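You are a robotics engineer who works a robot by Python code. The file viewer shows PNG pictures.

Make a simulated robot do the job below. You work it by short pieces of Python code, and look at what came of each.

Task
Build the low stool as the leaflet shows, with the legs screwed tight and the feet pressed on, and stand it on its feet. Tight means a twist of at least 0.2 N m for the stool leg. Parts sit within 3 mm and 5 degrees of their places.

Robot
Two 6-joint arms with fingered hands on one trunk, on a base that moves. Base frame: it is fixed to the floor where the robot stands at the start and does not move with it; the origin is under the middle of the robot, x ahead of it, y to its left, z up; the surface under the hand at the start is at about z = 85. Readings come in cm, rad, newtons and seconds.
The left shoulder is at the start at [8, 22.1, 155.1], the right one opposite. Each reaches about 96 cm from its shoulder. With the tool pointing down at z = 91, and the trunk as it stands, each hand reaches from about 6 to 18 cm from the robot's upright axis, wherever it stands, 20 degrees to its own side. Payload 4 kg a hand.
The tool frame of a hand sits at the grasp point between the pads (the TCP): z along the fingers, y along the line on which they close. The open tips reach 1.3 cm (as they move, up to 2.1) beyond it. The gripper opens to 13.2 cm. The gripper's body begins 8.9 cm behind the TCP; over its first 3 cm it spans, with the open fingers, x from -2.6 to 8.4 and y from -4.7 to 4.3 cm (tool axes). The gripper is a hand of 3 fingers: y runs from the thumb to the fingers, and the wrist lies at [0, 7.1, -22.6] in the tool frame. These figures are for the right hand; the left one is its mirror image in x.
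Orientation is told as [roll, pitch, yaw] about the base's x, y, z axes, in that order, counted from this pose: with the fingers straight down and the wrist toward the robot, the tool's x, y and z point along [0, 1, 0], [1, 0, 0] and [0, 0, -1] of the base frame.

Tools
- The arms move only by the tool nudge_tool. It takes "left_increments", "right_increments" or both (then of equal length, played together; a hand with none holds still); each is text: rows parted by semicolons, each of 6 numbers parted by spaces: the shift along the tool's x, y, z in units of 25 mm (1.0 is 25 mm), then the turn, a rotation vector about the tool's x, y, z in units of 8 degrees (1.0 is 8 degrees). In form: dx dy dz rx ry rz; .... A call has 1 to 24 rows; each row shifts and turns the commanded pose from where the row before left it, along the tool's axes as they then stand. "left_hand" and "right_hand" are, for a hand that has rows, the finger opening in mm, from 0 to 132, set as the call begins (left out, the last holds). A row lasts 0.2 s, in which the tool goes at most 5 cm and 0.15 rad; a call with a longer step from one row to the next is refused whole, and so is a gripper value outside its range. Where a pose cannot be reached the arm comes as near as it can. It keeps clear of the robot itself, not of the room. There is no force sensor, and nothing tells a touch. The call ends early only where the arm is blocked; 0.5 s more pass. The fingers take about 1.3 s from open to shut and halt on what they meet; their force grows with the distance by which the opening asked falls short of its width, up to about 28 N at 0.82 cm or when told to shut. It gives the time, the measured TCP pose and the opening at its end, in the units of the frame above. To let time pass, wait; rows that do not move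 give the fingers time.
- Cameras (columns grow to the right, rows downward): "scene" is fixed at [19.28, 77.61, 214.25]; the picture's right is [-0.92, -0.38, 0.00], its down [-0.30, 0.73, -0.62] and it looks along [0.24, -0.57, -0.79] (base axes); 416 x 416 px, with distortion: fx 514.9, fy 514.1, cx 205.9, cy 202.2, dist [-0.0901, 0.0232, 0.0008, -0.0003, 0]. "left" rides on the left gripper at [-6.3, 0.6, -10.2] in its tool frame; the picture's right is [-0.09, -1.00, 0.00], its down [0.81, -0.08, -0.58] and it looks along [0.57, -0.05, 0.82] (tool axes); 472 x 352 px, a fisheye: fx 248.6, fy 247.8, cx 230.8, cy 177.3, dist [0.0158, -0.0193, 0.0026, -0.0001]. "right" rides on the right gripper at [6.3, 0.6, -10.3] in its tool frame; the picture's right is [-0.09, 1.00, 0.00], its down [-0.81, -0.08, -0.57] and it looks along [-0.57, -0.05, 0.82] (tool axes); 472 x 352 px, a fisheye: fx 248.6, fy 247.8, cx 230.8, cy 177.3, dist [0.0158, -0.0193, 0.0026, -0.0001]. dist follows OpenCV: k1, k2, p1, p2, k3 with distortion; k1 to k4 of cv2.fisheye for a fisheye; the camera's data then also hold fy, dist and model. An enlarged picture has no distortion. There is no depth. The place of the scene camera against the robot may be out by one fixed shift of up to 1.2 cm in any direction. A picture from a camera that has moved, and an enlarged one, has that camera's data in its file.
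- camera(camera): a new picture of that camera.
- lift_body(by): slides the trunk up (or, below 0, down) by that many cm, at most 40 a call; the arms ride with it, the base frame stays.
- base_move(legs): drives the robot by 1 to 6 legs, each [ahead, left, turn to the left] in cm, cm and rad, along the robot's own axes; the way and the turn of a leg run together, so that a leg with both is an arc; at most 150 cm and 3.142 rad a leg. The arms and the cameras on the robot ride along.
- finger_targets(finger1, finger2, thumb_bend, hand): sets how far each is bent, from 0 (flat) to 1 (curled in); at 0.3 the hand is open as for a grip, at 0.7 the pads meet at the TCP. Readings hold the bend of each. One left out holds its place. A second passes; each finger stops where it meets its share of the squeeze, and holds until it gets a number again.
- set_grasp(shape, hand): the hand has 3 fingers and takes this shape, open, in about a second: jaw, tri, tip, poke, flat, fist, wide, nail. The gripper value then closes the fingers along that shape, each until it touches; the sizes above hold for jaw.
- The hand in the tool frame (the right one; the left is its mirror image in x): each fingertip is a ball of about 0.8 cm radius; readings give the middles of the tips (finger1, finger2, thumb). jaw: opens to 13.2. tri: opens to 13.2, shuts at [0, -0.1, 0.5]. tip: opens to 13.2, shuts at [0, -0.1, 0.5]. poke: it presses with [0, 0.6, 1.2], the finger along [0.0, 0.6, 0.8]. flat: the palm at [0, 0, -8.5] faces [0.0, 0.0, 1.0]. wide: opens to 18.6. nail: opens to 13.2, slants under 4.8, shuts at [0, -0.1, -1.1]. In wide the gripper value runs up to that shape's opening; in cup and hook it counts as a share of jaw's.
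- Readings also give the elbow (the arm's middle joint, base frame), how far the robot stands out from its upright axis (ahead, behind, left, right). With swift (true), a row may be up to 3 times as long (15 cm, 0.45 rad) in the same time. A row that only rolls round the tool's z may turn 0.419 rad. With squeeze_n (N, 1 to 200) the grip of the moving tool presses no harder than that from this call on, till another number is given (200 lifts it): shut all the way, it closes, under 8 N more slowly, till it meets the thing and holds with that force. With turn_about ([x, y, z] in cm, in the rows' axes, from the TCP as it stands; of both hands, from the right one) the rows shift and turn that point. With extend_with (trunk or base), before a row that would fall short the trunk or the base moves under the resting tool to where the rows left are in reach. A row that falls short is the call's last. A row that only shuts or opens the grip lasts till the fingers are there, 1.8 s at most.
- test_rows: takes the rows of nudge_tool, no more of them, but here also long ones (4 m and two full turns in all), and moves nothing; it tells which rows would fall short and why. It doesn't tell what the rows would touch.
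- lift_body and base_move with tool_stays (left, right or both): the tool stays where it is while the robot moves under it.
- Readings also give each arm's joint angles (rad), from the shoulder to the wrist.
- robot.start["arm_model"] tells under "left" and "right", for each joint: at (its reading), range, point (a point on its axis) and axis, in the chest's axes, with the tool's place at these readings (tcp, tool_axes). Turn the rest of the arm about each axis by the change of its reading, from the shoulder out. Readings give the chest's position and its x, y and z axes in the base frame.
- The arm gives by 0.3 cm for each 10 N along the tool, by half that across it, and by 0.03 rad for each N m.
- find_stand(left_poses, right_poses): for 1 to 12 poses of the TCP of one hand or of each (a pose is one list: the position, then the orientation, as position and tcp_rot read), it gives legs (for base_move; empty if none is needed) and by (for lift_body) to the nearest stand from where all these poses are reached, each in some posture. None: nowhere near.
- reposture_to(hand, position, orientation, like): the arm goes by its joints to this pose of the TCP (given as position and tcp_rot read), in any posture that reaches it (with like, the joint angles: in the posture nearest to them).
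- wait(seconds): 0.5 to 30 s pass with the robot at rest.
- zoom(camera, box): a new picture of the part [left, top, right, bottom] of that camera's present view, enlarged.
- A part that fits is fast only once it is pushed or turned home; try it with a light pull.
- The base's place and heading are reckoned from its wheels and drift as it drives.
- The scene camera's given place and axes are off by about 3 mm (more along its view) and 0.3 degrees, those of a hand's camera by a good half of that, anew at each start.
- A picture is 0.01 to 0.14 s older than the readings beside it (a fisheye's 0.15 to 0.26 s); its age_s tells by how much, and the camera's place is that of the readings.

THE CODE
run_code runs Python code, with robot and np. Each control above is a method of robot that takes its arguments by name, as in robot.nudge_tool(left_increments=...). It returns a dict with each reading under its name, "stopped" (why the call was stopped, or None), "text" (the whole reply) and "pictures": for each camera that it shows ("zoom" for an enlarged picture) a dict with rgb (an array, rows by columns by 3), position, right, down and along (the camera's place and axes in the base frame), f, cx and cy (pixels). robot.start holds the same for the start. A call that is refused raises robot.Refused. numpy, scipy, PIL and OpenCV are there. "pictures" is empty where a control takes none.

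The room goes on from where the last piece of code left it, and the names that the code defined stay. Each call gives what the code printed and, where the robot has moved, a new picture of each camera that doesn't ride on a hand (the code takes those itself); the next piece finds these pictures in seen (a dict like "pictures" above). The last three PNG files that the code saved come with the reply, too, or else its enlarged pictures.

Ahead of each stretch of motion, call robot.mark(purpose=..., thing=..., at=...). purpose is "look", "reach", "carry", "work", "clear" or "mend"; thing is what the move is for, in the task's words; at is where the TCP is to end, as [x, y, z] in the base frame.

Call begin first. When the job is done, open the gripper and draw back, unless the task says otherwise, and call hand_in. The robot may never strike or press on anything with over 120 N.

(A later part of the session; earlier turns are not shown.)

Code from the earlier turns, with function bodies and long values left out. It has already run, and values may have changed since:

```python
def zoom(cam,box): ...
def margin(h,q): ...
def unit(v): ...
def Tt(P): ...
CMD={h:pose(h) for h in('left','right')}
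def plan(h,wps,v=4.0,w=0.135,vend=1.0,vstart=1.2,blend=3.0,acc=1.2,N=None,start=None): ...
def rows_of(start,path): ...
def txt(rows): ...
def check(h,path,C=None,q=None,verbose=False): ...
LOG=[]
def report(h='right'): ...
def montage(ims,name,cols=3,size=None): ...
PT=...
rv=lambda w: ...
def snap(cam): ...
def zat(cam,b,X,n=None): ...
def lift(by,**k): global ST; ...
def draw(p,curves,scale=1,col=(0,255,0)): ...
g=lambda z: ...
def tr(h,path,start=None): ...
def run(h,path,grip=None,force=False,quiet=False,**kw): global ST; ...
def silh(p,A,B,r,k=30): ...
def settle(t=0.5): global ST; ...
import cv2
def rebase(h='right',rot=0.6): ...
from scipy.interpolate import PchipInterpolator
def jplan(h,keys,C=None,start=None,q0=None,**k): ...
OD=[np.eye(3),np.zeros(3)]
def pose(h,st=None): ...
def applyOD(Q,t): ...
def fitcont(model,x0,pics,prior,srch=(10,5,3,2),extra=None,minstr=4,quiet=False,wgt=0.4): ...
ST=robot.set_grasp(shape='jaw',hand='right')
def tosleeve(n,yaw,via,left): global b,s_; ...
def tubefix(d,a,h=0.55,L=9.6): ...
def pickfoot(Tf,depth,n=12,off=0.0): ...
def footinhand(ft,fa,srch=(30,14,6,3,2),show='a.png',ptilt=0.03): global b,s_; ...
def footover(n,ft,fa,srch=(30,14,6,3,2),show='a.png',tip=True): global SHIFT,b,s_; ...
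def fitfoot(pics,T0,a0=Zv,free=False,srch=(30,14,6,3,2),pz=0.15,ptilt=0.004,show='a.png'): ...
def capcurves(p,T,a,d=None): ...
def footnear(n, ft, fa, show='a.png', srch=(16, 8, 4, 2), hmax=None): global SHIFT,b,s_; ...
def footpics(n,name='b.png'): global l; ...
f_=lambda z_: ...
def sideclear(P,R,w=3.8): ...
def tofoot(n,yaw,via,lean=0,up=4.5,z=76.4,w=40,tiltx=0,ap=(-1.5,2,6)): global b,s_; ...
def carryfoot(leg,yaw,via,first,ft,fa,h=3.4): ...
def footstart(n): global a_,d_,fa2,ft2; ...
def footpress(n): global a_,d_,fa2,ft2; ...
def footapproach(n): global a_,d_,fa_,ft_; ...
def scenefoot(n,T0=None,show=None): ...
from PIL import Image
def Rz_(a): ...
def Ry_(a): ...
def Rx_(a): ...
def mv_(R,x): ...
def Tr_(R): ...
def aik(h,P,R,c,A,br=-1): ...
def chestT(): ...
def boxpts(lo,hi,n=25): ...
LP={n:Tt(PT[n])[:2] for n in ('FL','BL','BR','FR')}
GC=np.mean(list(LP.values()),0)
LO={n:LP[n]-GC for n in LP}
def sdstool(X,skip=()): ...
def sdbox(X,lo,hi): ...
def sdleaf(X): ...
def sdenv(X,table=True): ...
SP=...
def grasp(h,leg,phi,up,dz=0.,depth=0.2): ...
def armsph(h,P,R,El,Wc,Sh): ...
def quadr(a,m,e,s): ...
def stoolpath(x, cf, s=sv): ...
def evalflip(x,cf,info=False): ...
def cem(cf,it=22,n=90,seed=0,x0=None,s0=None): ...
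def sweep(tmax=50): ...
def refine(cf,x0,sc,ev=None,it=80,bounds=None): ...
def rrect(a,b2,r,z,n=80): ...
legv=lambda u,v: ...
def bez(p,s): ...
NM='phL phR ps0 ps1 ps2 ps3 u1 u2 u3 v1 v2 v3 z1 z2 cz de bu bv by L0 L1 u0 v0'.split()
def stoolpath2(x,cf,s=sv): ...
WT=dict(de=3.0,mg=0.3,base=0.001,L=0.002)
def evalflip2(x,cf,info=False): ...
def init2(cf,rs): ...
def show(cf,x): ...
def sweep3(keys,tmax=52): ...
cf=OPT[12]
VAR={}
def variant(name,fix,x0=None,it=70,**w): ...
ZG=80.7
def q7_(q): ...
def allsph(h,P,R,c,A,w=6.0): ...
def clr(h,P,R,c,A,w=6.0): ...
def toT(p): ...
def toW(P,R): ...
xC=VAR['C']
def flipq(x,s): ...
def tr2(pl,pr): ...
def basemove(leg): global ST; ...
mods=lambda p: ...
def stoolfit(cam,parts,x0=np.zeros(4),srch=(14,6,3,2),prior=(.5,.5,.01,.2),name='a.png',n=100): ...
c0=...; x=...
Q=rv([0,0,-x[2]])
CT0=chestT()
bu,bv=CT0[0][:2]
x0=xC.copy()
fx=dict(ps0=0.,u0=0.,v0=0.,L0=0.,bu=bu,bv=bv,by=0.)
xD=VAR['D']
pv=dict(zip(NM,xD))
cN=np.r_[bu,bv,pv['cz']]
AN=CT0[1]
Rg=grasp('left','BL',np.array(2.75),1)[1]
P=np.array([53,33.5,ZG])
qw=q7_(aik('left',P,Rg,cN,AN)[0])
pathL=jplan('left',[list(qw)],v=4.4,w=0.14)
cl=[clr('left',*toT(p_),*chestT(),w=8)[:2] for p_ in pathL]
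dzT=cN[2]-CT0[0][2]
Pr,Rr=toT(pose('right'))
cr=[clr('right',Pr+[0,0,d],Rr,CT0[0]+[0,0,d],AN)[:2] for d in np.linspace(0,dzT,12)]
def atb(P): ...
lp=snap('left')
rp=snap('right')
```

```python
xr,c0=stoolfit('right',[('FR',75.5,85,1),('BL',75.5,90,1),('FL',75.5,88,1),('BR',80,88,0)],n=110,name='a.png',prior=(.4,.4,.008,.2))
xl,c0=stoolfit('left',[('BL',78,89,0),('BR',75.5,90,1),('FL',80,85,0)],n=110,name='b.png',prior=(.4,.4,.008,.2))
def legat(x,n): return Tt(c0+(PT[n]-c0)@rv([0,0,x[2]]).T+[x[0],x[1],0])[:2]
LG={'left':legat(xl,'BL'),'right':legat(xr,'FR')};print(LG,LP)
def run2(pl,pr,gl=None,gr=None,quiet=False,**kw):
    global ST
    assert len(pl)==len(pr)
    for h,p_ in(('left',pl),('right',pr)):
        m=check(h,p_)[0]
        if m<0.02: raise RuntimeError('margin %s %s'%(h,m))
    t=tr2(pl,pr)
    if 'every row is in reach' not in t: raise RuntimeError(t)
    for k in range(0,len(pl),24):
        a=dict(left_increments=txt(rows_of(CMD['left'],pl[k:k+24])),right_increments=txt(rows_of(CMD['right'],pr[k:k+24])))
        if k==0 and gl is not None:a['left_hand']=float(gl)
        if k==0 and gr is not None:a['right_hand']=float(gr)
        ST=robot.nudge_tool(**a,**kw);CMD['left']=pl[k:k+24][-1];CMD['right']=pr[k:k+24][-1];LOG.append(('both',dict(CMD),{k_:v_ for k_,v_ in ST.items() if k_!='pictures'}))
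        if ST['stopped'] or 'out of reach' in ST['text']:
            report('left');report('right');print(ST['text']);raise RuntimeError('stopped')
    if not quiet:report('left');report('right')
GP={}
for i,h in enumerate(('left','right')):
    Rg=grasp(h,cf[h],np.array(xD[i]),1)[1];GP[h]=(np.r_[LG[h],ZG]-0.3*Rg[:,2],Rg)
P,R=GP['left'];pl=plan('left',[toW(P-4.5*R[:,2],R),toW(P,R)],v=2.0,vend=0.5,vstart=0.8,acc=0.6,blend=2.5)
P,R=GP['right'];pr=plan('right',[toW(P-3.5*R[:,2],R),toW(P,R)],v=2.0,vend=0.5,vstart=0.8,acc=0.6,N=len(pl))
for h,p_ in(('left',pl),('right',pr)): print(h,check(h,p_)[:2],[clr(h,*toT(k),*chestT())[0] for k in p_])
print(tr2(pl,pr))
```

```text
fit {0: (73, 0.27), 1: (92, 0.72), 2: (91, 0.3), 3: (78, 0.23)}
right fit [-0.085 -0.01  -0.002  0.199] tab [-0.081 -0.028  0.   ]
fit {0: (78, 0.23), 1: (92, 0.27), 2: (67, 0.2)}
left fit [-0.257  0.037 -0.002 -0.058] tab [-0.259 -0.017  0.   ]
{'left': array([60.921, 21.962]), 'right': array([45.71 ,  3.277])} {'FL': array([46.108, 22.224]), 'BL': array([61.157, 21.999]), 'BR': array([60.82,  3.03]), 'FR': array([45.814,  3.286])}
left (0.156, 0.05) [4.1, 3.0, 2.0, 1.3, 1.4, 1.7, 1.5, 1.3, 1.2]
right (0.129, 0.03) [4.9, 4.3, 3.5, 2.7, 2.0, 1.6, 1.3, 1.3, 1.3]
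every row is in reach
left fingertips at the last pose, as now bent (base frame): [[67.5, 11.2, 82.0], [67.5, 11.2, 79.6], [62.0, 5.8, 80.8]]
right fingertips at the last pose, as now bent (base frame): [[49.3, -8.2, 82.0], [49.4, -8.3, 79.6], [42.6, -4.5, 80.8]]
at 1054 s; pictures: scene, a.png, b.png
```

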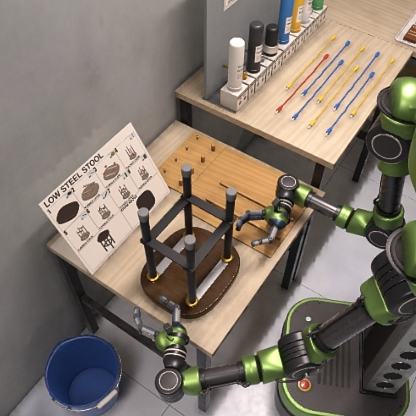

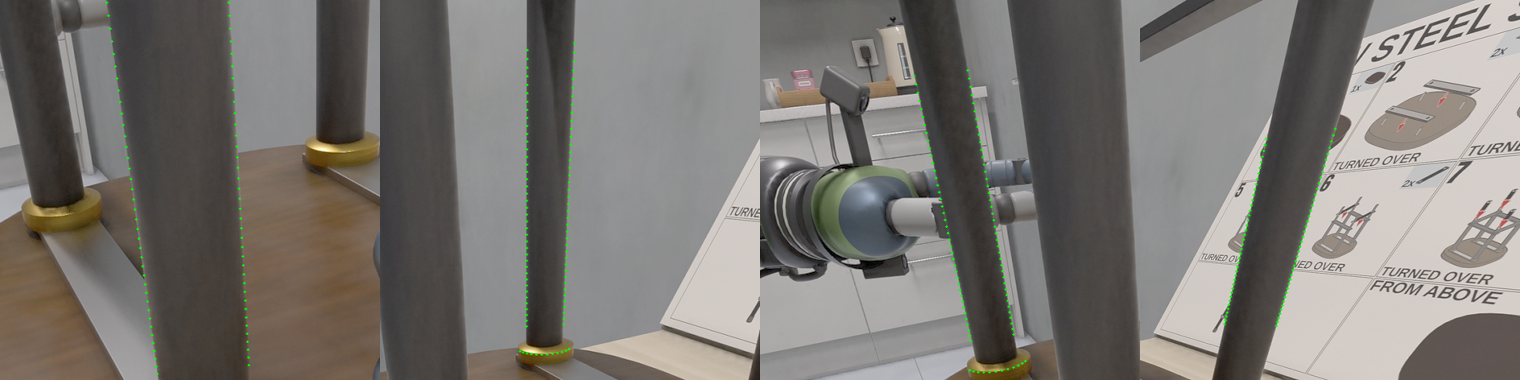

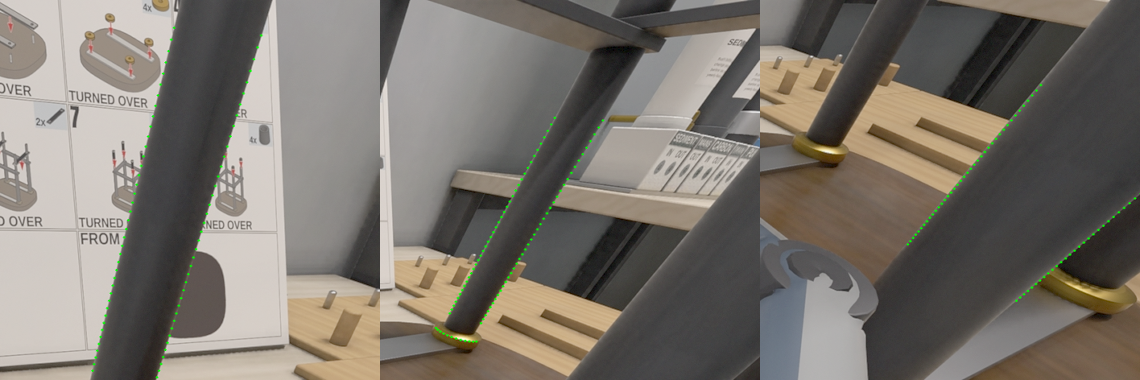

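```python
robot.mark(purpose='reach',thing='stool (two diagonal legs), to turn it over',at=atb(pr[-1][0]))
run2(pl,pr);settle()
def leginhand(h,n,z0=82.5,z1=90,name='a.png',x0=None):
    """leg axis in the tool frame: y, z at tool x=0 and the two slopes"""
    bp=snap(h);P,R=pose(h);sg=1 if h=='right' else -1
    f=lambda x,t:P+R@np.array([sg*t,x[0]+x[2]*t,x[1]+x[3]*t])
    x0=np.array([0,0.3,0,0.]) if x0 is None else x0
    segs=[(2.5,7.0),(-4.8,-2.6),(-2.2,2.2)];pics=[zat(h,bp,f(x0,(a+b2)/2),130) for a,b2 in segs]
    model=lambda x,k:silh(pics[k],f(x,segs[k][0]),f(x,segs[k][1]),1.24,30)
    x=fitcont(model,x0,pics,np.array([.5,.5,.03,.03]),srch=(16,8,4,2),minstr=2.5);print(h,'leg in hand',x)
    montage([draw(dict(p,rgb=g(p)),model(x,k)) for k,p in enumerate(pics)]+[g(bp)],name,size=380,cols=4);return x
hl=leginhand('left','BL',name='a.png');hr=leginhand('right','FR',name='b.png')
```

```text
left t=1056.8 tab [60.559 22.03  80.62 ] yaw_t 57.4 err [-0.11  -0.095 -0.08 ] [-0.003 -0.002  0.005] w 6.01 chest z 120.8 stopped: None
right t=1056.8 tab [45.629  2.846 80.8  ] yaw_t -18.1 err [ 0.012 -0.147  0.1  ] [-0.     0.004  0.   ] w 6.02 chest z 120.8 stopped: None
fit {0: (60, 0.25), 1: (60, 0.21), 2: (60, 0.24)}
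left leg in hand [ 0.215  0.282 -0.002  0.008]
fit {0: (60, 0.04), 1: (60, 0.07), 2: (60, 0.23)}
right leg in hand [ 0.003  0.362 -0.001 -0.016]
at 1057 s; pictures: scene, a.png, b.png
```

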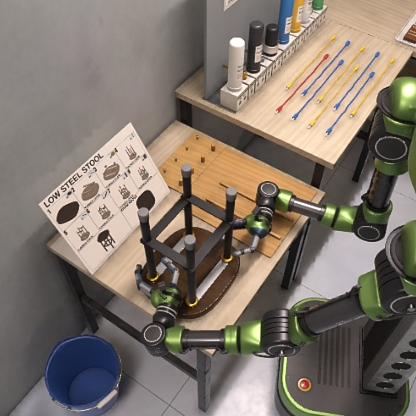

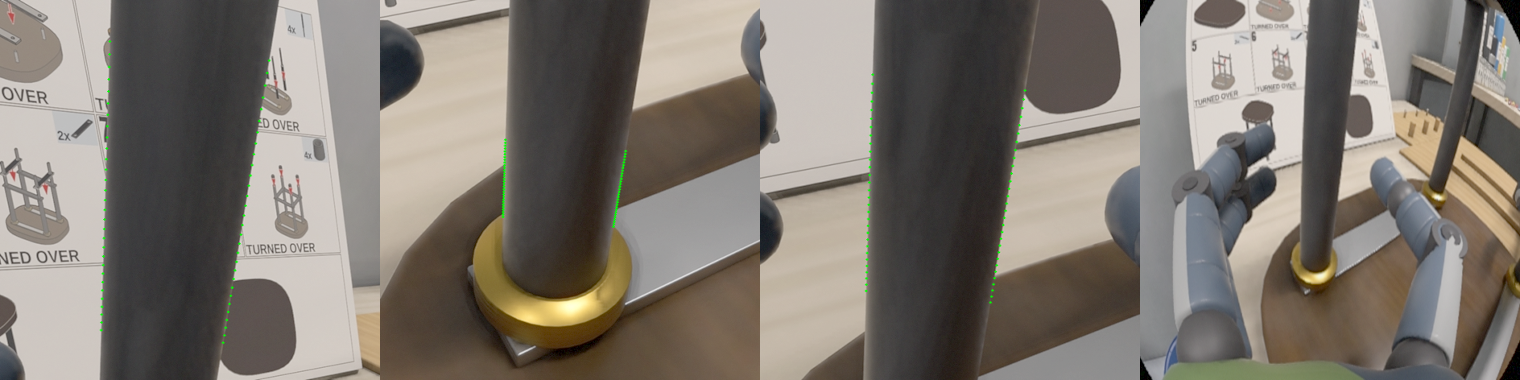

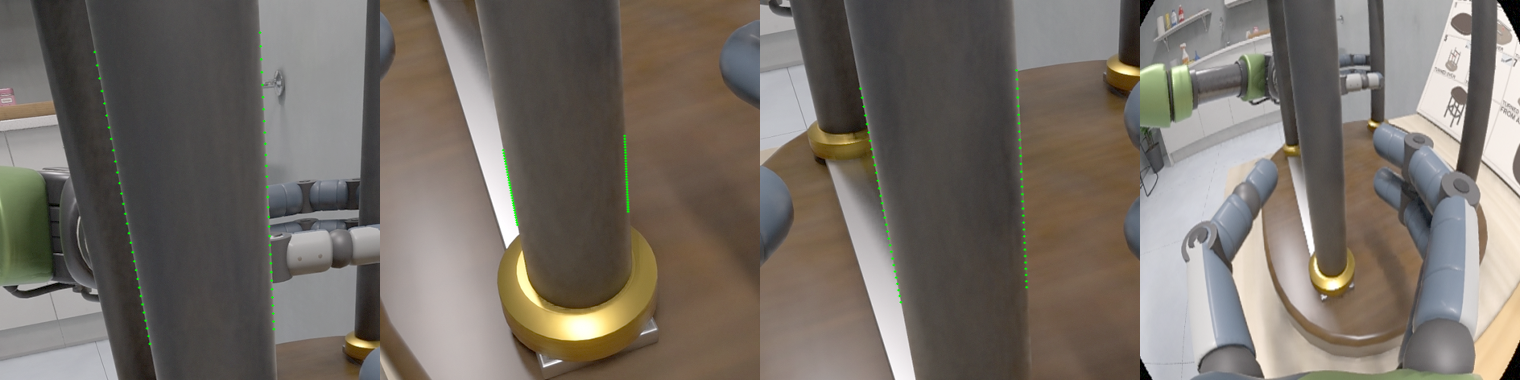

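```python
robot.mark(purpose='reach',thing='stool (two diagonal legs), to turn it over',at=atb(CMD['right'][0]))
P,R=CMD['left'];pL=(P+R@[0,0.24,-0.03],R)
run2([pL]*7,[CMD['right']]*7,gl=0,gr=0,squeeze_n=200)
for h in('left','right'):print(ST[h+'_fingertips'],ST[h+'_bend'])
hl0=leginhand('left','BL',name='a.png');hr0=leginhand('right','FR',name='b.png')
REF={h:snap(h) for h in('left','right')};ST0=dict(ST)
```

```text
left t=1059.3 tab [60.768 22.35  80.65 ] yaw_t 57.4 err [-0.007  0.007 -0.05 ] [-0.003 -0.002  0.005] w 2.3 chest z 120.83 stopped: None
right t=1059.3 tab [45.627  3.05  80.73 ] yaw_t -18.1 err [0.01  0.057 0.03 ] [-0.     0.004  0.   ] w 2.3 chest z 120.83 stopped: None
[[-1.27, 1.52, 0.51], [1.14, 1.72, 0.52], [0.05, -1.97, 0.32]] [0.65, 0.65, 0.62]
[[1.23, 1.75, 0.49], [-1.19, 1.92, 0.57], [-0.04, -2.12, 0.41]] [0.64, 0.64, 0.62]
fit {0: (60, 0.03), 1: (60, 0.2), 2: (60, 0.26)}
left leg in hand [-0.158  0.336 -0.002  0.008]
fit {0: (60, 0.02), 1: (60, 0.08), 2: (60, 0.26)}
right leg in hand [ 0.017  0.291 -0.004 -0.003]
at 1059 s; pictures: scene, a.png, b.png
```

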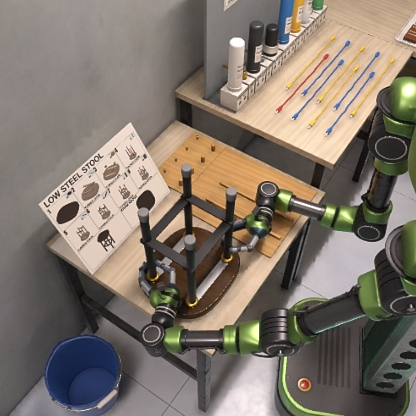

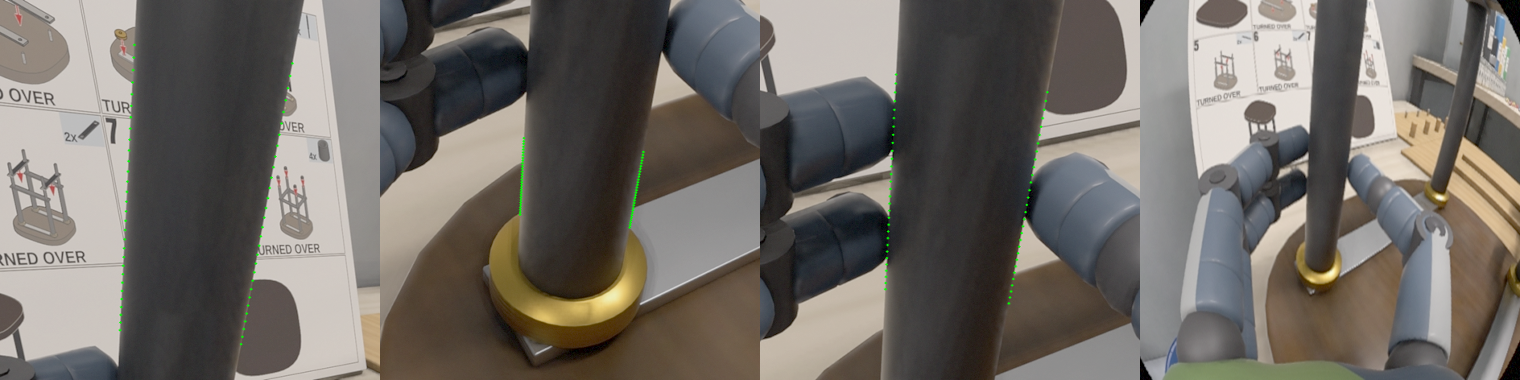

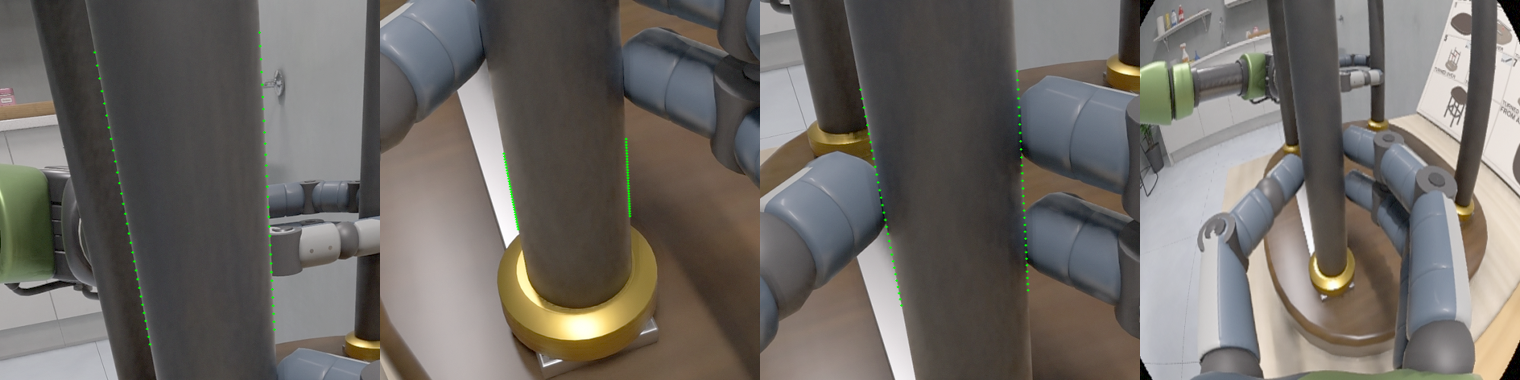

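```python
G0=np.r_[GC,ZG];REL={h:(toT(CMD[h])[0]-G0,toT(CMD[h])[1]) for h in CMD}
def hands(G,Rs): return {h:toW(G+Rs@REL[h][0],Rs@REL[h][1]) for h in REL}
def flippath(ss,x=None):
    G,Rs,_=stoolpath2((xD if x is None else x)[None],cf,np.array(ss));H=[hands(G[0,2+i],Rs[0,2+i]) for i in range(len(ss))]
    return [k['left'] for k in H],[k['right'] for k in H]
H=[hands(G0+[0,0,d],np.eye(3)) for d in (0.4,1.1,2.0,2.9,3.6,4.0)]
robot.mark(purpose='carry',thing='stool',at=atb(H[-1]['right'][0]))
run2([k['left'] for k in H],[k['right'] for k in H]);settle();report('left');report('right')
def cmpref(name='a.png'):
    ims=[]
    for h in('left','right'):
        a=REF[h]['rgb'];b2=snap(h)['rgb'];ga=cv2.cvtColor(a,cv2.COLOR_RGB2GRAY);gb=cv2.cvtColor(b2,cv2.COLOR_RGB2GRAY)
        ims.append(np.hstack([b2,np.dstack([ga,gb,gb])]))
    Image.fromarray(cv2.resize(np.vstack(ims),None,fx=1.5,fy=1.5,interpolation=cv2.INTER_CUBIC)).save(name)
for h in('left','right'):print(ST[h+'_fingertips'],ST[h+'_bend'])
hl1=leginhand('left','BL',name='b.png');hr1=leginhand('right','FR',name='c.png');cmpref()
```

```text
left t=1061.1 tab [60.756 22.358 84.66 ] yaw_t 57.4 err [-0.019  0.015 -0.04 ] [-0.001  0.005  0.006] w 2.3 chest z 120.97 stopped: None
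right t=1061.1 tab [45.816  2.977 84.64 ] yaw_t -18.0 err [ 0.199 -0.015 -0.06 ] [-0.005  0.003  0.002] w 2.24 chest z 120.97 stopped: None
left t=1061.9 tab [60.778 22.352 84.65 ] yaw_t 57.4 err [ 0.003  0.009 -0.05 ] [0.    0.004 0.006] w 2.3 chest z 120.97 stopped: None
right t=1061.9 tab [45.825  2.979 84.61 ] yaw_t -18.0 err [ 0.209 -0.013 -0.09 ] [-0.004  0.003  0.002] w 2.24 chest z 120.97 stopped: None
[[-1.26, 1.62, 0.37], [1.2, 1.59, 0.36], [0.02, -1.95, 0.28]] [0.66, 0.65, 0.62]
[[1.2, 1.69, 0.38], [-1.15, 1.76, 0.53], [0.01, -1.86, 0.27]] [0.65, 0.65, 0.63]
fit {0: (60, 0.24), 1: (60, 0.24), 2: (48, 0.26)}
left leg in hand [-0.058  0.209 -0.005  0.005]
fit {0: (60, 0.29), 1: (59, 0.18), 2: (60, 0.56)}
right leg in hand [ 0.096  0.159 -0.    -0.023]
at 1062 s; pictures: scene, b.png, c.png, a.png
```

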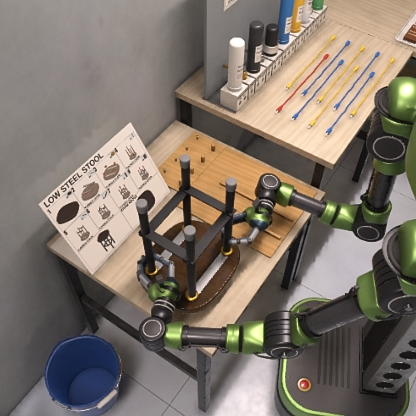

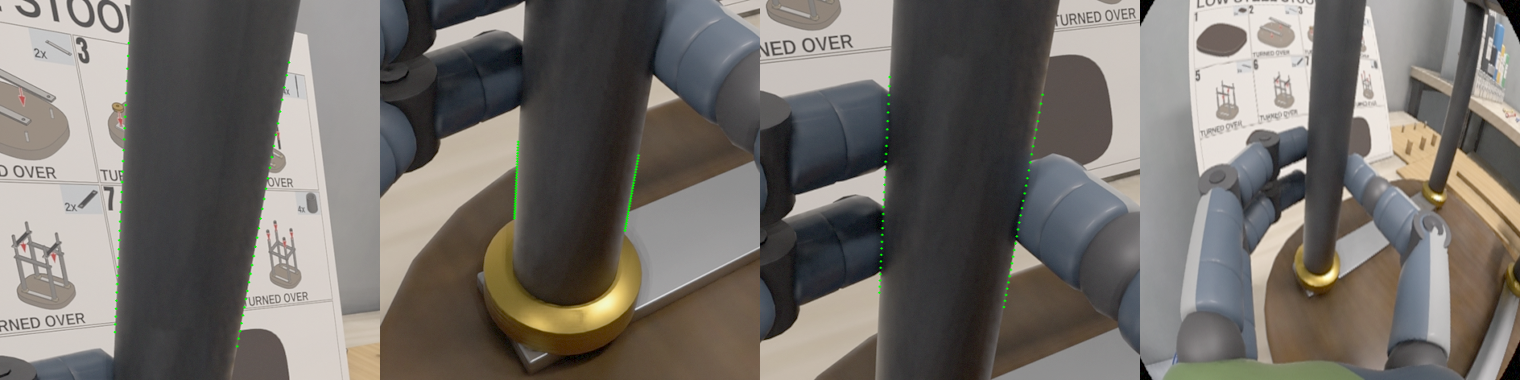

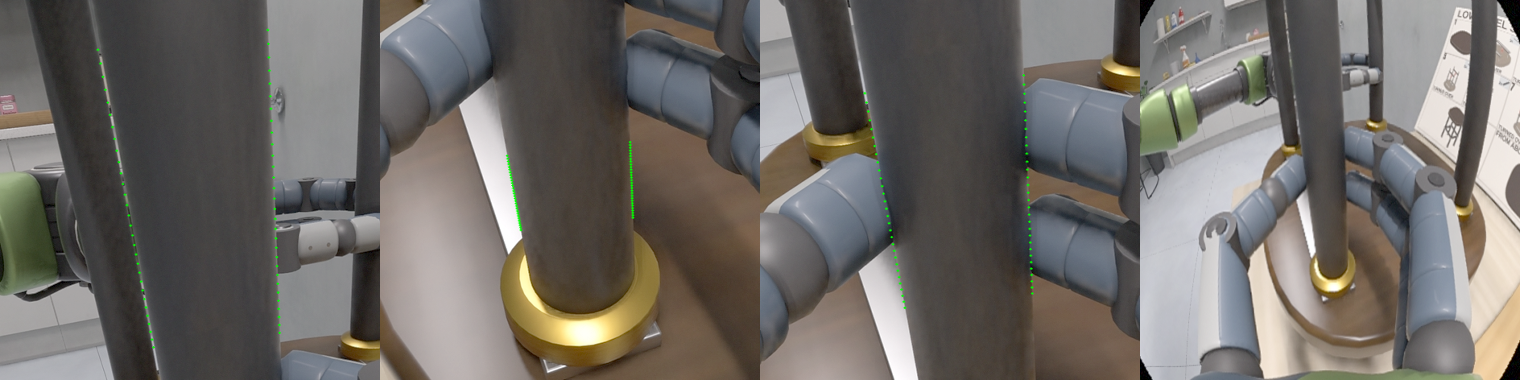

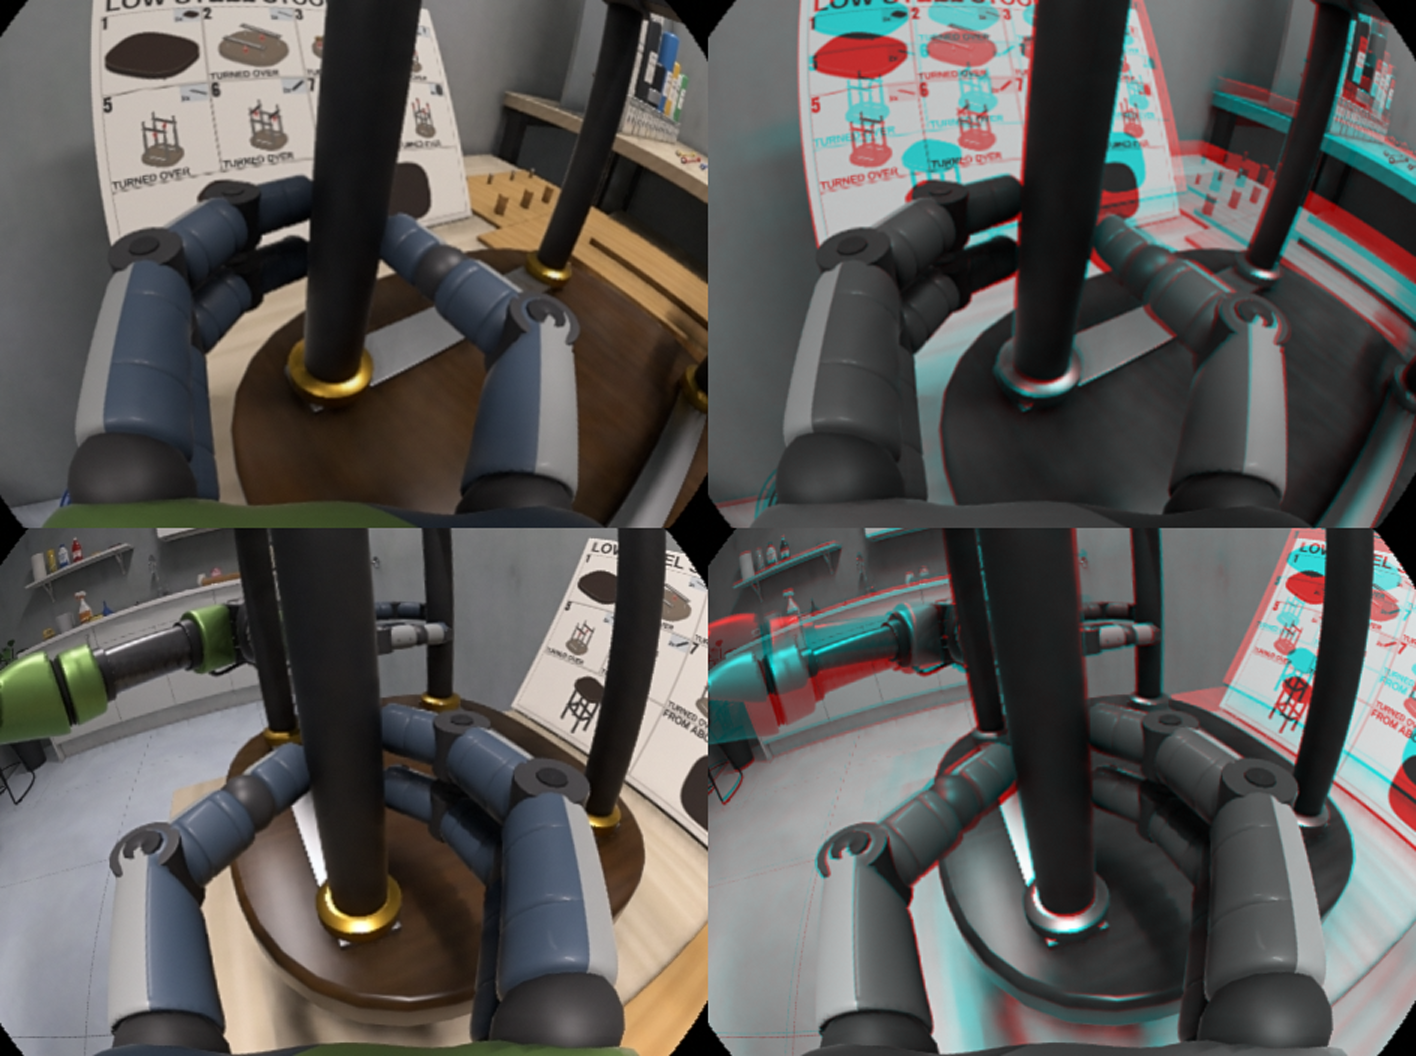

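```python
ss=np.linspace(0,1,21);G,Rs,_=stoolpath2(xD[None],cf,ss);G=G[0,2:-2];Rs=Rs[0,2:-2];c,A=chestT()
for i,s in enumerate(ss):
    o=[]
    for h in('left','right'):
        P,R=G[i]+Rs[i]@REL[h][0],Rs[i]@REL[h][1];q,El,Wc,Sh,ex=aik(h,P,R,c,A);X,r=armsph(h,P,R,El,Wc,Sh);d=sdstool((X-G[i])@Rs[i])-r;d[:7]=99;e=sdenv(X)-r
        o.append((int(d.argmin()),round(float(d.min()),1),round(float(e.min()),1),round(float(margin(h,q7_(q))),2)))
    Xp=G[i]+SP@Rs[i].T;print(round(s,2),G[i].round(1),o,'env',sdenv(Xp).min().round(1),'zmin',Xp[:,2].min().round(1),'chest x',((Xp-c)@A)[:,0].min().round(1))
pl,pr=flippath(np.linspace(0,1,25)[1:]);print(tr2(pl,pr))
```

```text
0.0 [53.5 12.6 84.7] [(7, 8.7, 10.2, 0.22), (7, 13.4, 5.9, 0.27)] env 2.9 zmin 74.0 chest x 42.9
0.05 [54.5 11.5 88.3] [(7, 8.7, 14.5, 0.24), (7, 13.4, 5.4, 0.25)] env 3.4 zmin 75.0 chest x 43.0
0.1 [55.3 10.5 91.6] [(7, 8.7, 16.0, 0.25), (7, 13.4, 4.8, 0.23)] env 4.6 zmin 76.2 chest x 39.8
0.15 [55.8  9.6 94.7] [(7, 8.7, 16.8, 0.26), (7, 13.4, 4.2, 0.23)] env 6.3 zmin 77.5 chest x 36.8
0.2 [56.1  8.7 97.6] [(7, 8.7, 16.8, 0.26), (7, 13.4, 3.7, 0.24)] env 8.1 zmin 79.0 chest x 34.1
0.25 [ 56.2   8.  100.3] [(7, 8.7, 16.9, 0.25), (7, 13.4, 3.4, 0.25)] env 10.1 zmin 80.7 chest x 32.0
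0.3 [ 56.1   7.4 102.7] [(7, 8.7, 17.0, 0.24), (7, 13.4, 3.2, 0.26)] env 12.3 zmin 82.7 chest x 30.4
0.35 [ 55.9   6.8 104.9] [(7, 8.7, 17.2, 0.23), (7, 13.4, 3.2, 0.28)] env 14.6 zmin 84.9 chest x 29.4
0.4 [ 55.6   6.4 106.9] [(7, 8.7, 17.4, 0.22), (12, 12.2, 3.6, 0.29)] env 17.1 zmin 87.4 chest x 29.1
0.45 [ 55.1   6.1 108.6] [(7, 8.7, 17.6, 0.21), (12, 10.8, 4.1, 0.3)] env 19.1 zmin 90.1 chest x 29.5
0.5 [ 54.6   5.9 110. ] [(9, 8.2, 17.7, 0.2), (12, 10.4, 4.3, 0.32)] env 19.4 zmin 93.1 chest x 30.1
0.55 [ 54.1   5.9 111.3] [(9, 7.5, 17.8, 0.2), (12, 6.9, 5.1, 0.33)] env 19.3 zmin 94.1 chest x 28.7
0.6 [ 53.5   6.  112.2] [(11, 5.9, 17.8, 0.2), (12, 4.5, 6.5, 0.34)] env 18.3 zmin 91.6 chest x 27.4
0.65 [ 52.9   6.2 112.9] [(11, 3.9, 17.8, 0.21), (12, 3.8, 8.0, 0.35)] env 16.4 zmin 89.2 chest x 27.0
0.7 [ 52.3   6.5 113.4] [(11, 2.9, 17.6, 0.22), (11, 3.3, 9.6, 0.37)] env 15.2 zmin 87.2 chest x 27.5
0.75 [ 51.8   7.  113.5] [(11, 3.7, 17.5, 0.24), (11, 3.1, 9.2, 0.38)] env 14.7 zmin 85.6 chest x 28.8
0.8 [ 51.4   7.7 113.5] [(11, 6.2, 17.4, 0.25), (11, 4.1, 8.9, 0.4)] env 14.4 zmin 84.4 chest x 30.9
0.85 [ 51.1   8.5 113.1] [(11, 7.1, 17.3, 0.26), (11, 5.5, 9.2, 0.42)] env 13.6 zmin 83.6 chest x 33.8
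0.9 [ 50.9   9.4 112.5] [(11, 7.7, 17.3, 0.26), (11, 7.0, 10.3, 0.45)] env 13.3 zmin 83.3 chest x 37.4
0.95 [ 50.8  10.5 111.6] [(7, 8.7, 17.4, 0.25), (11, 8.1, 12.2, 0.42)] env 12.6 zmin 83.4 chest x 41.6
1.0 [ 50.9  11.8 110.4] [(7, 8.7, 17.5, 0.23), (10, 9.4, 14.6, 0.34)] env 11.6 zmin 84.0 chest x 41.4
every row is in reach
left fingertips at the last pose, as now bent (base frame): [[41.1, 8.1, 109.2], [41.1, 8.1, 111.6], [43.9, 6.0, 110.4]]
right fingertips at the last pose, as now bent (base frame): [[61.8, -6.4, 109.3], [61.7, -6.3, 111.7], [64.6, -4.3, 110.5]]
at 1062 s; pictures: scene
```

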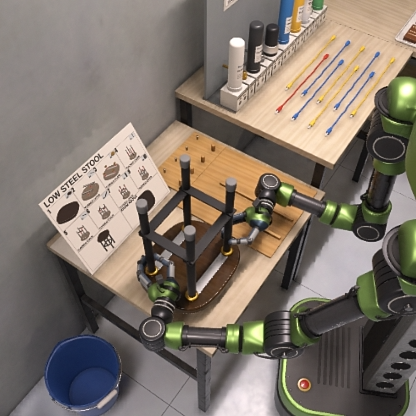

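```python
def prof(a,b2,n,ra=3,rb=3):
    w=np.minimum(1,np.minimum((np.arange(n)+0.7)/ra,(n-np.arange(n)-0.3)/rb));return a+(b2-a)*np.cumsum(w)/w.sum()
pl,pr=flippath(prof(0,0.28,12))
print(max(np.linalg.norm(r_[:3])*2.5 for h,p_ in(('left',pl),('right',pr)) for r_ in rows_of(CMD[h],p_)),max(np.linalg.norm(r_[3:])*0.1396 for r_ in rows_of(CMD['left'],pl)))
robot.mark(purpose='carry',thing='stool (turn it over)',at=atb(pr[-1][0]))
run2(pl,pr)
for h in('left','right'):print(ST[h+'_fingertips'],ST[h+'_bend'])
hl1=leginhand('left','BL',name='b.png');hr1=leginhand('right','FR',name='c.png');cmpref()
```

```text
3.189003832337427 0.09437772139911145
left t=1064.8 tab [ 60.711  14.654 110.62 ] yaw_t 62.6 err [ 0.103  0.06  -0.033] [ 0.002  0.001 -0.002] w 2.39 chest z 120.84 stopped: None
right t=1064.8 tab [51.469  0.682 92.5  ] yaw_t -34.5 err [ 0.178 -0.11  -0.071] [-0.002  0.002 -0.006] w 2.39 chest z 120.84 stopped: None
[[-1.16, 1.2, 0.33], [1.19, 1.29, 0.34], [-0.05, -2.31, 0.31]] [0.68, 0.68, 0.61]
[[1.19, 1.38, 0.31], [-1.25, 1.6, 0.45], [0.02, -1.86, 0.24]] [0.67, 0.66, 0.62]
fit {1: (40, 0.39), 2: (14, 0.25)}
left leg in hand [-0.215 -0.074  0.015  0.   ]
fit {0: (38, 0.11), 1: (60, 0.06), 2: (45, 0.23)}
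right leg in hand [-0.116 -0.162 -0.05  -0.019]
at 1065 s; pictures: scene, b.png, c.png, a.png
```

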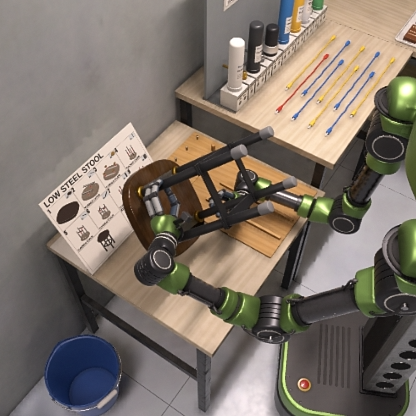

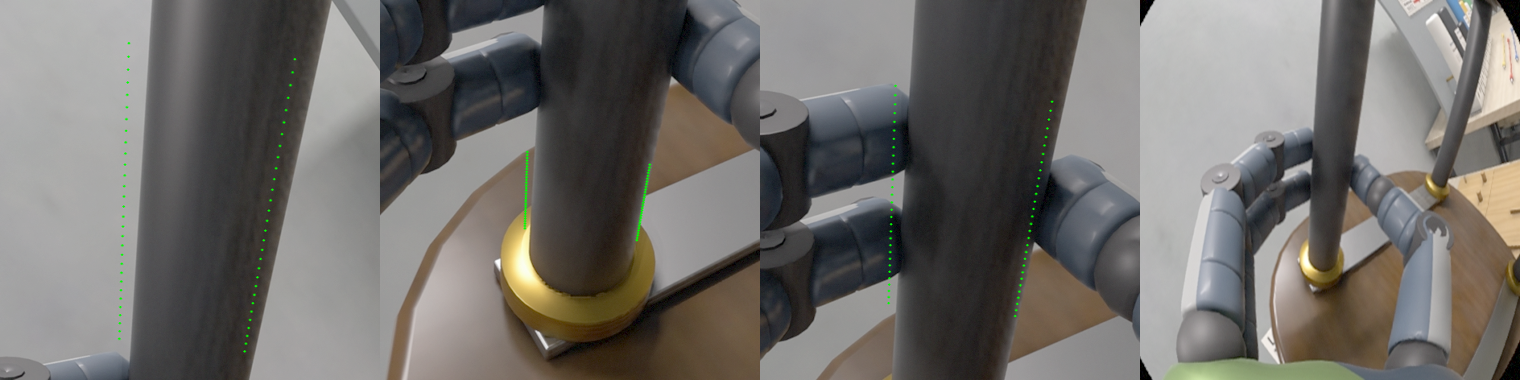

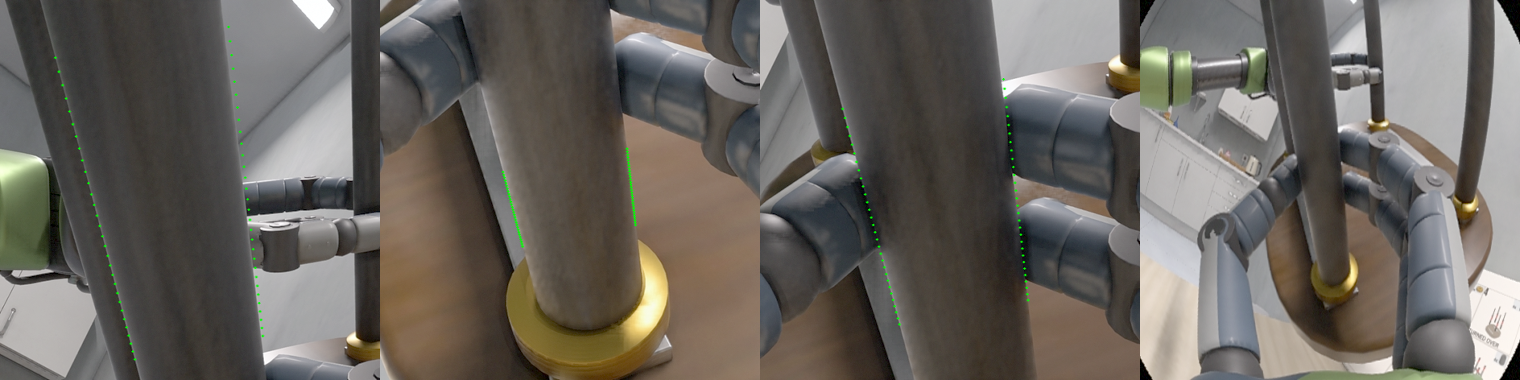

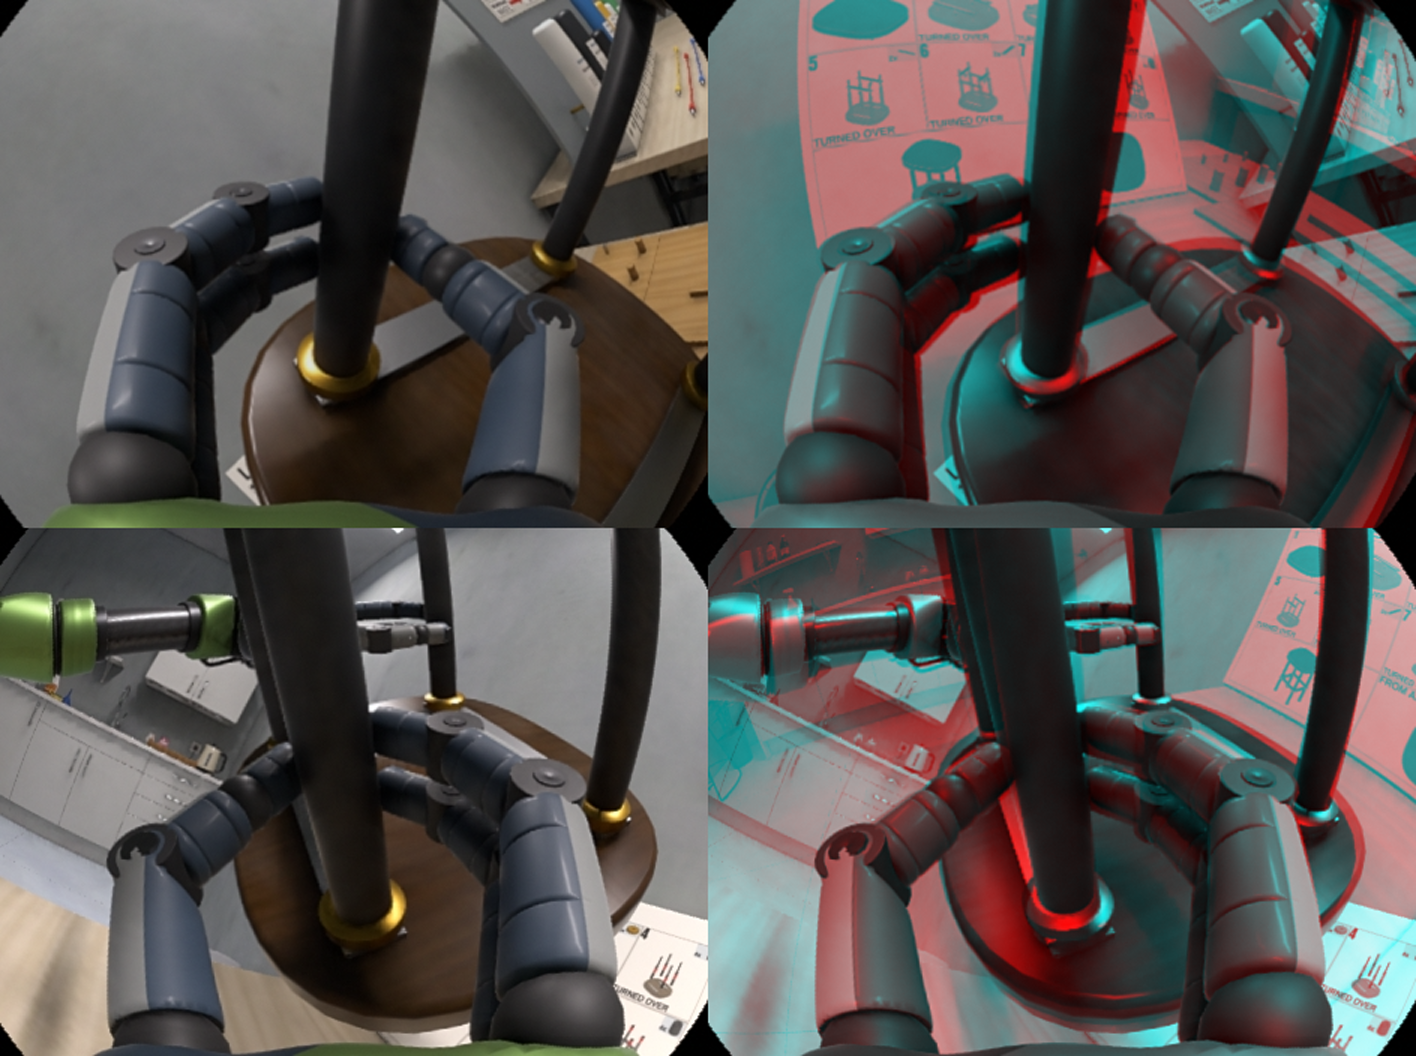

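```python
hl1=leginhand('left','BL',name='b.png',x0=np.array([-0.5,0.05,-0.005,0.]));hr1=leginhand('right','FR',name='c.png',x0=np.array([-0.17,0.1,-0.055,0.]))
print(hl0,hr0)
```

```text
fit {0: (60, 0.05), 1: (60, 0.23), 2: (42, 0.24)}
left leg in hand [-0.396  0.154 -0.004 -0.056]
fit {0: (60, 0.01), 1: (60, 0.03), 2: (60, 0.23)}
right leg in hand [-0.138 -0.07  -0.057  0.006]
[-0.158  0.336 -0.002  0.008] [ 0.017  0.291 -0.004 -0.003]
at 1065 s; pictures: b.png, c.png
```

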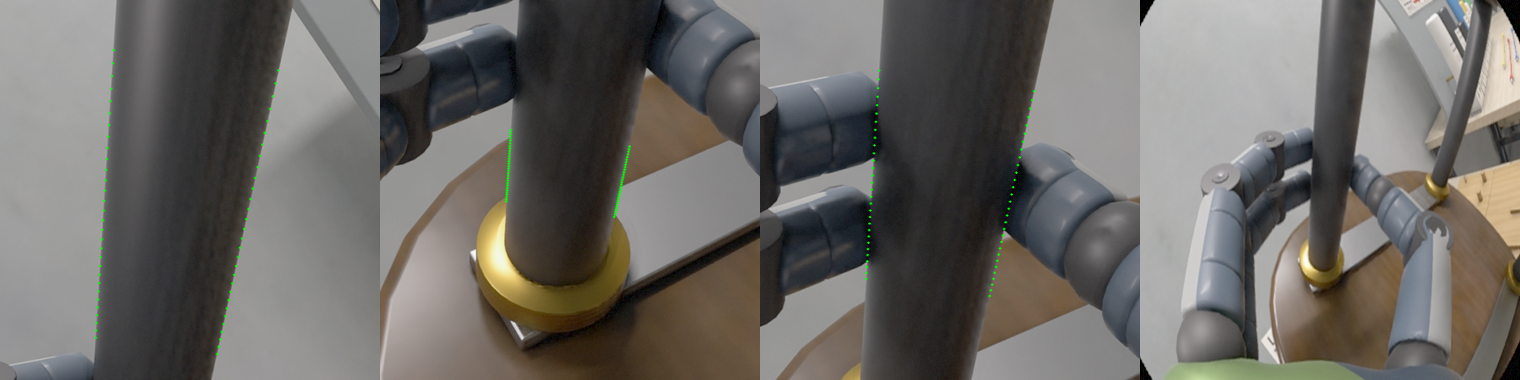

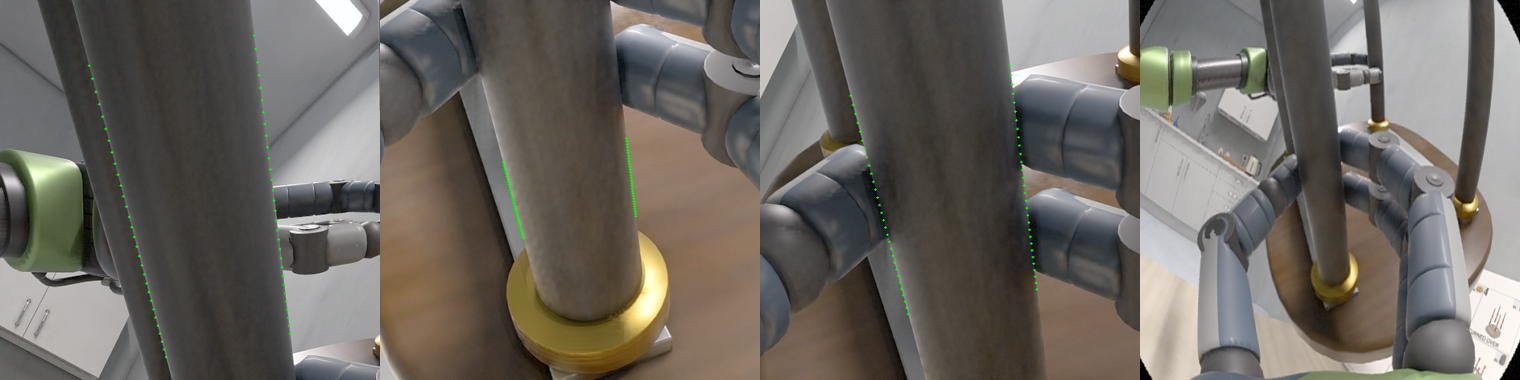

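```python
dD=np.r_[unit(LO['BL']-LO['FR']),0]
def flippath2(ss,eps):
    G,Rs,_=stoolpath2(xD[None],cf,np.array(ss));H=[hands(G[0,2+i],Rs[0,2+i]@rv(dD*eps[i])) for i in range(len(ss))]
    return [k['left'] for k in H],[k['right'] for k in H]
ss=prof(0.28,1,24,2.5,3);eps=PchipInterpolator([0.28,0.52,0.75,1.0],[0,0.07,0.07,0.03])(ss)
pl,pr=flippath2(ss,eps)
print(max(np.linalg.norm(r_[:3])*2.5 for h,p_ in(('left',pl),('right',pr)) for r_ in rows_of(CMD[h],p_)),max(np.linalg.norm(r_[3:])*0.1396 for r_ in rows_of(CMD['left'],pl)),check('left',pl)[:2],check('right',pr)[:2])
robot.mark(purpose='carry',thing='stool (turn it over)',at=atb(pr[-1][0]))
run2(pl,pr)
for h in('left','right'):print(ST[h+'_fingertips'],ST[h+'_bend'])
cmpref()
```

```text
2.4470212669139526 0.11122444505914243 (0.225, 0.15) (0.256, 0.11)
left t=1066.6 tab [ 57.756  11.845 114.8  ] yaw_t 81.0 err [18.153 -4.394  4.428] [-0.477  1.898  0.303] w 0.65 chest z 120.76 stopped: stopped in row 6 (left hand): the arm was blocked; the commanded pose is now the measured one
right t=1066.6 tab [53.134  1.706 95.46 ] yaw_t -44.7 err [ -9.541  -6.05  -14.929] [-0.414  1.931  0.371] w 0.0 chest z 120.76 stopped: stopped in row 6 (left hand): the arm was blocked; the commanded pose is now the measured one
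clock: 1066.6
left_position: [59.46, -0.57, 114.8]
left_tcp_rot: [-2.391, -0.989, 1.207]
left_width: 0.65
left_shape: jaw
left_bend: [0.78, 0.78, 0.89]
left_fingertips: [[-1.09, -0.71, -0.25], [1.11, -0.62, -0.33], [-0.08, 0.07, -0.52]]
left_joint angles: [-0.049, 0.578, 0.0, 1.745, 1.374, -1.7, -0.438]
left_elbow: [23.45, 16.77, 91.54]
right_position: [52.85, -9.54, 95.46]
right_tcp_rot: [2.672, -0.563, -0.988]
right_width: 0.0
right_shape: jaw
right_bend: [0.71, 0.72, 0.69]
right_fingertips: [[1.2, 0.51, 0.55], [-1.18, 0.26, 0.48], [-0.04, -0.94, 0.46]]
right_joint angles: [0.188, 0.143, 0.0, 1.487, 1.82, -1.744, -1.07]
right_elbow: [18.73, -30.26, 84.42]
left joints allow a turn about the tool's z of: [2.269, -3.491]
right joints allow a turn about the tool's z of: [0.524, -1.745]
trunk travel left (down, up): [-46.1, 37.9]
robot x, y, heading: [-2.78, -10.65, 0.216]
stands out: [65.7, 29.0, 29.5, 35.3]
chest position: [-2.29, -10.35, 120.76]
chest axes: [[0.9772, 0.2122, -0.0065], [-0.2122, 0.9772, 0.0006], [0.0064, 0.0008, 1.0]]
stopped in row 6 (left hand): the arm was blocked; the commanded pose is now the measured one
Traceback (most recent call last):
  File "code380", line 10, in <module>
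    run2(pl,pr)
    ~~~~^^^^^^^
  File "code373", line 20, in run2
    report('left');report('right');print(ST['text']);raise RuntimeError('stopped')
                                                     ^^^^^^^^^^^^^^^^^^^^^^^^^^^^^
RuntimeError: stopped
at 1067 s; pictures: scene
```

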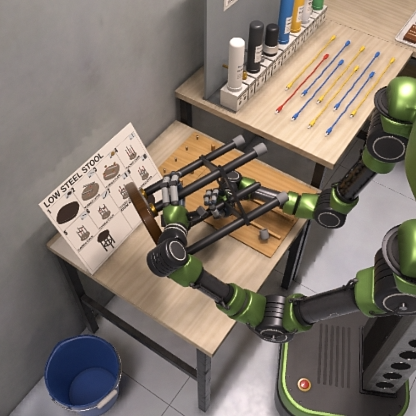

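```python
CMD['left']=pose('left');CMD['right']=pose('right')
z=zoom('scene',[115,110,315,310]);Image.fromarray(cv2.resize(z['rgb'],None,fx=2.5,fy=2.5,interpolation=cv2.INTER_CUBIC)).save('a.png')
lp=snap('left');rp=snap('right')
Image.fromarray(cv2.resize(g(lp),None,fx=2,fy=2,interpolation=cv2.INTER_CUBIC)).save('b.png');Image.fromarray(cv2.resize(g(rp),None,fx=2,fy=2,interpolation=cv2.INTER_CUBIC)).save('c.png')
```

```text
at 1070 s; pictures: a.png, b.png, c.png
```

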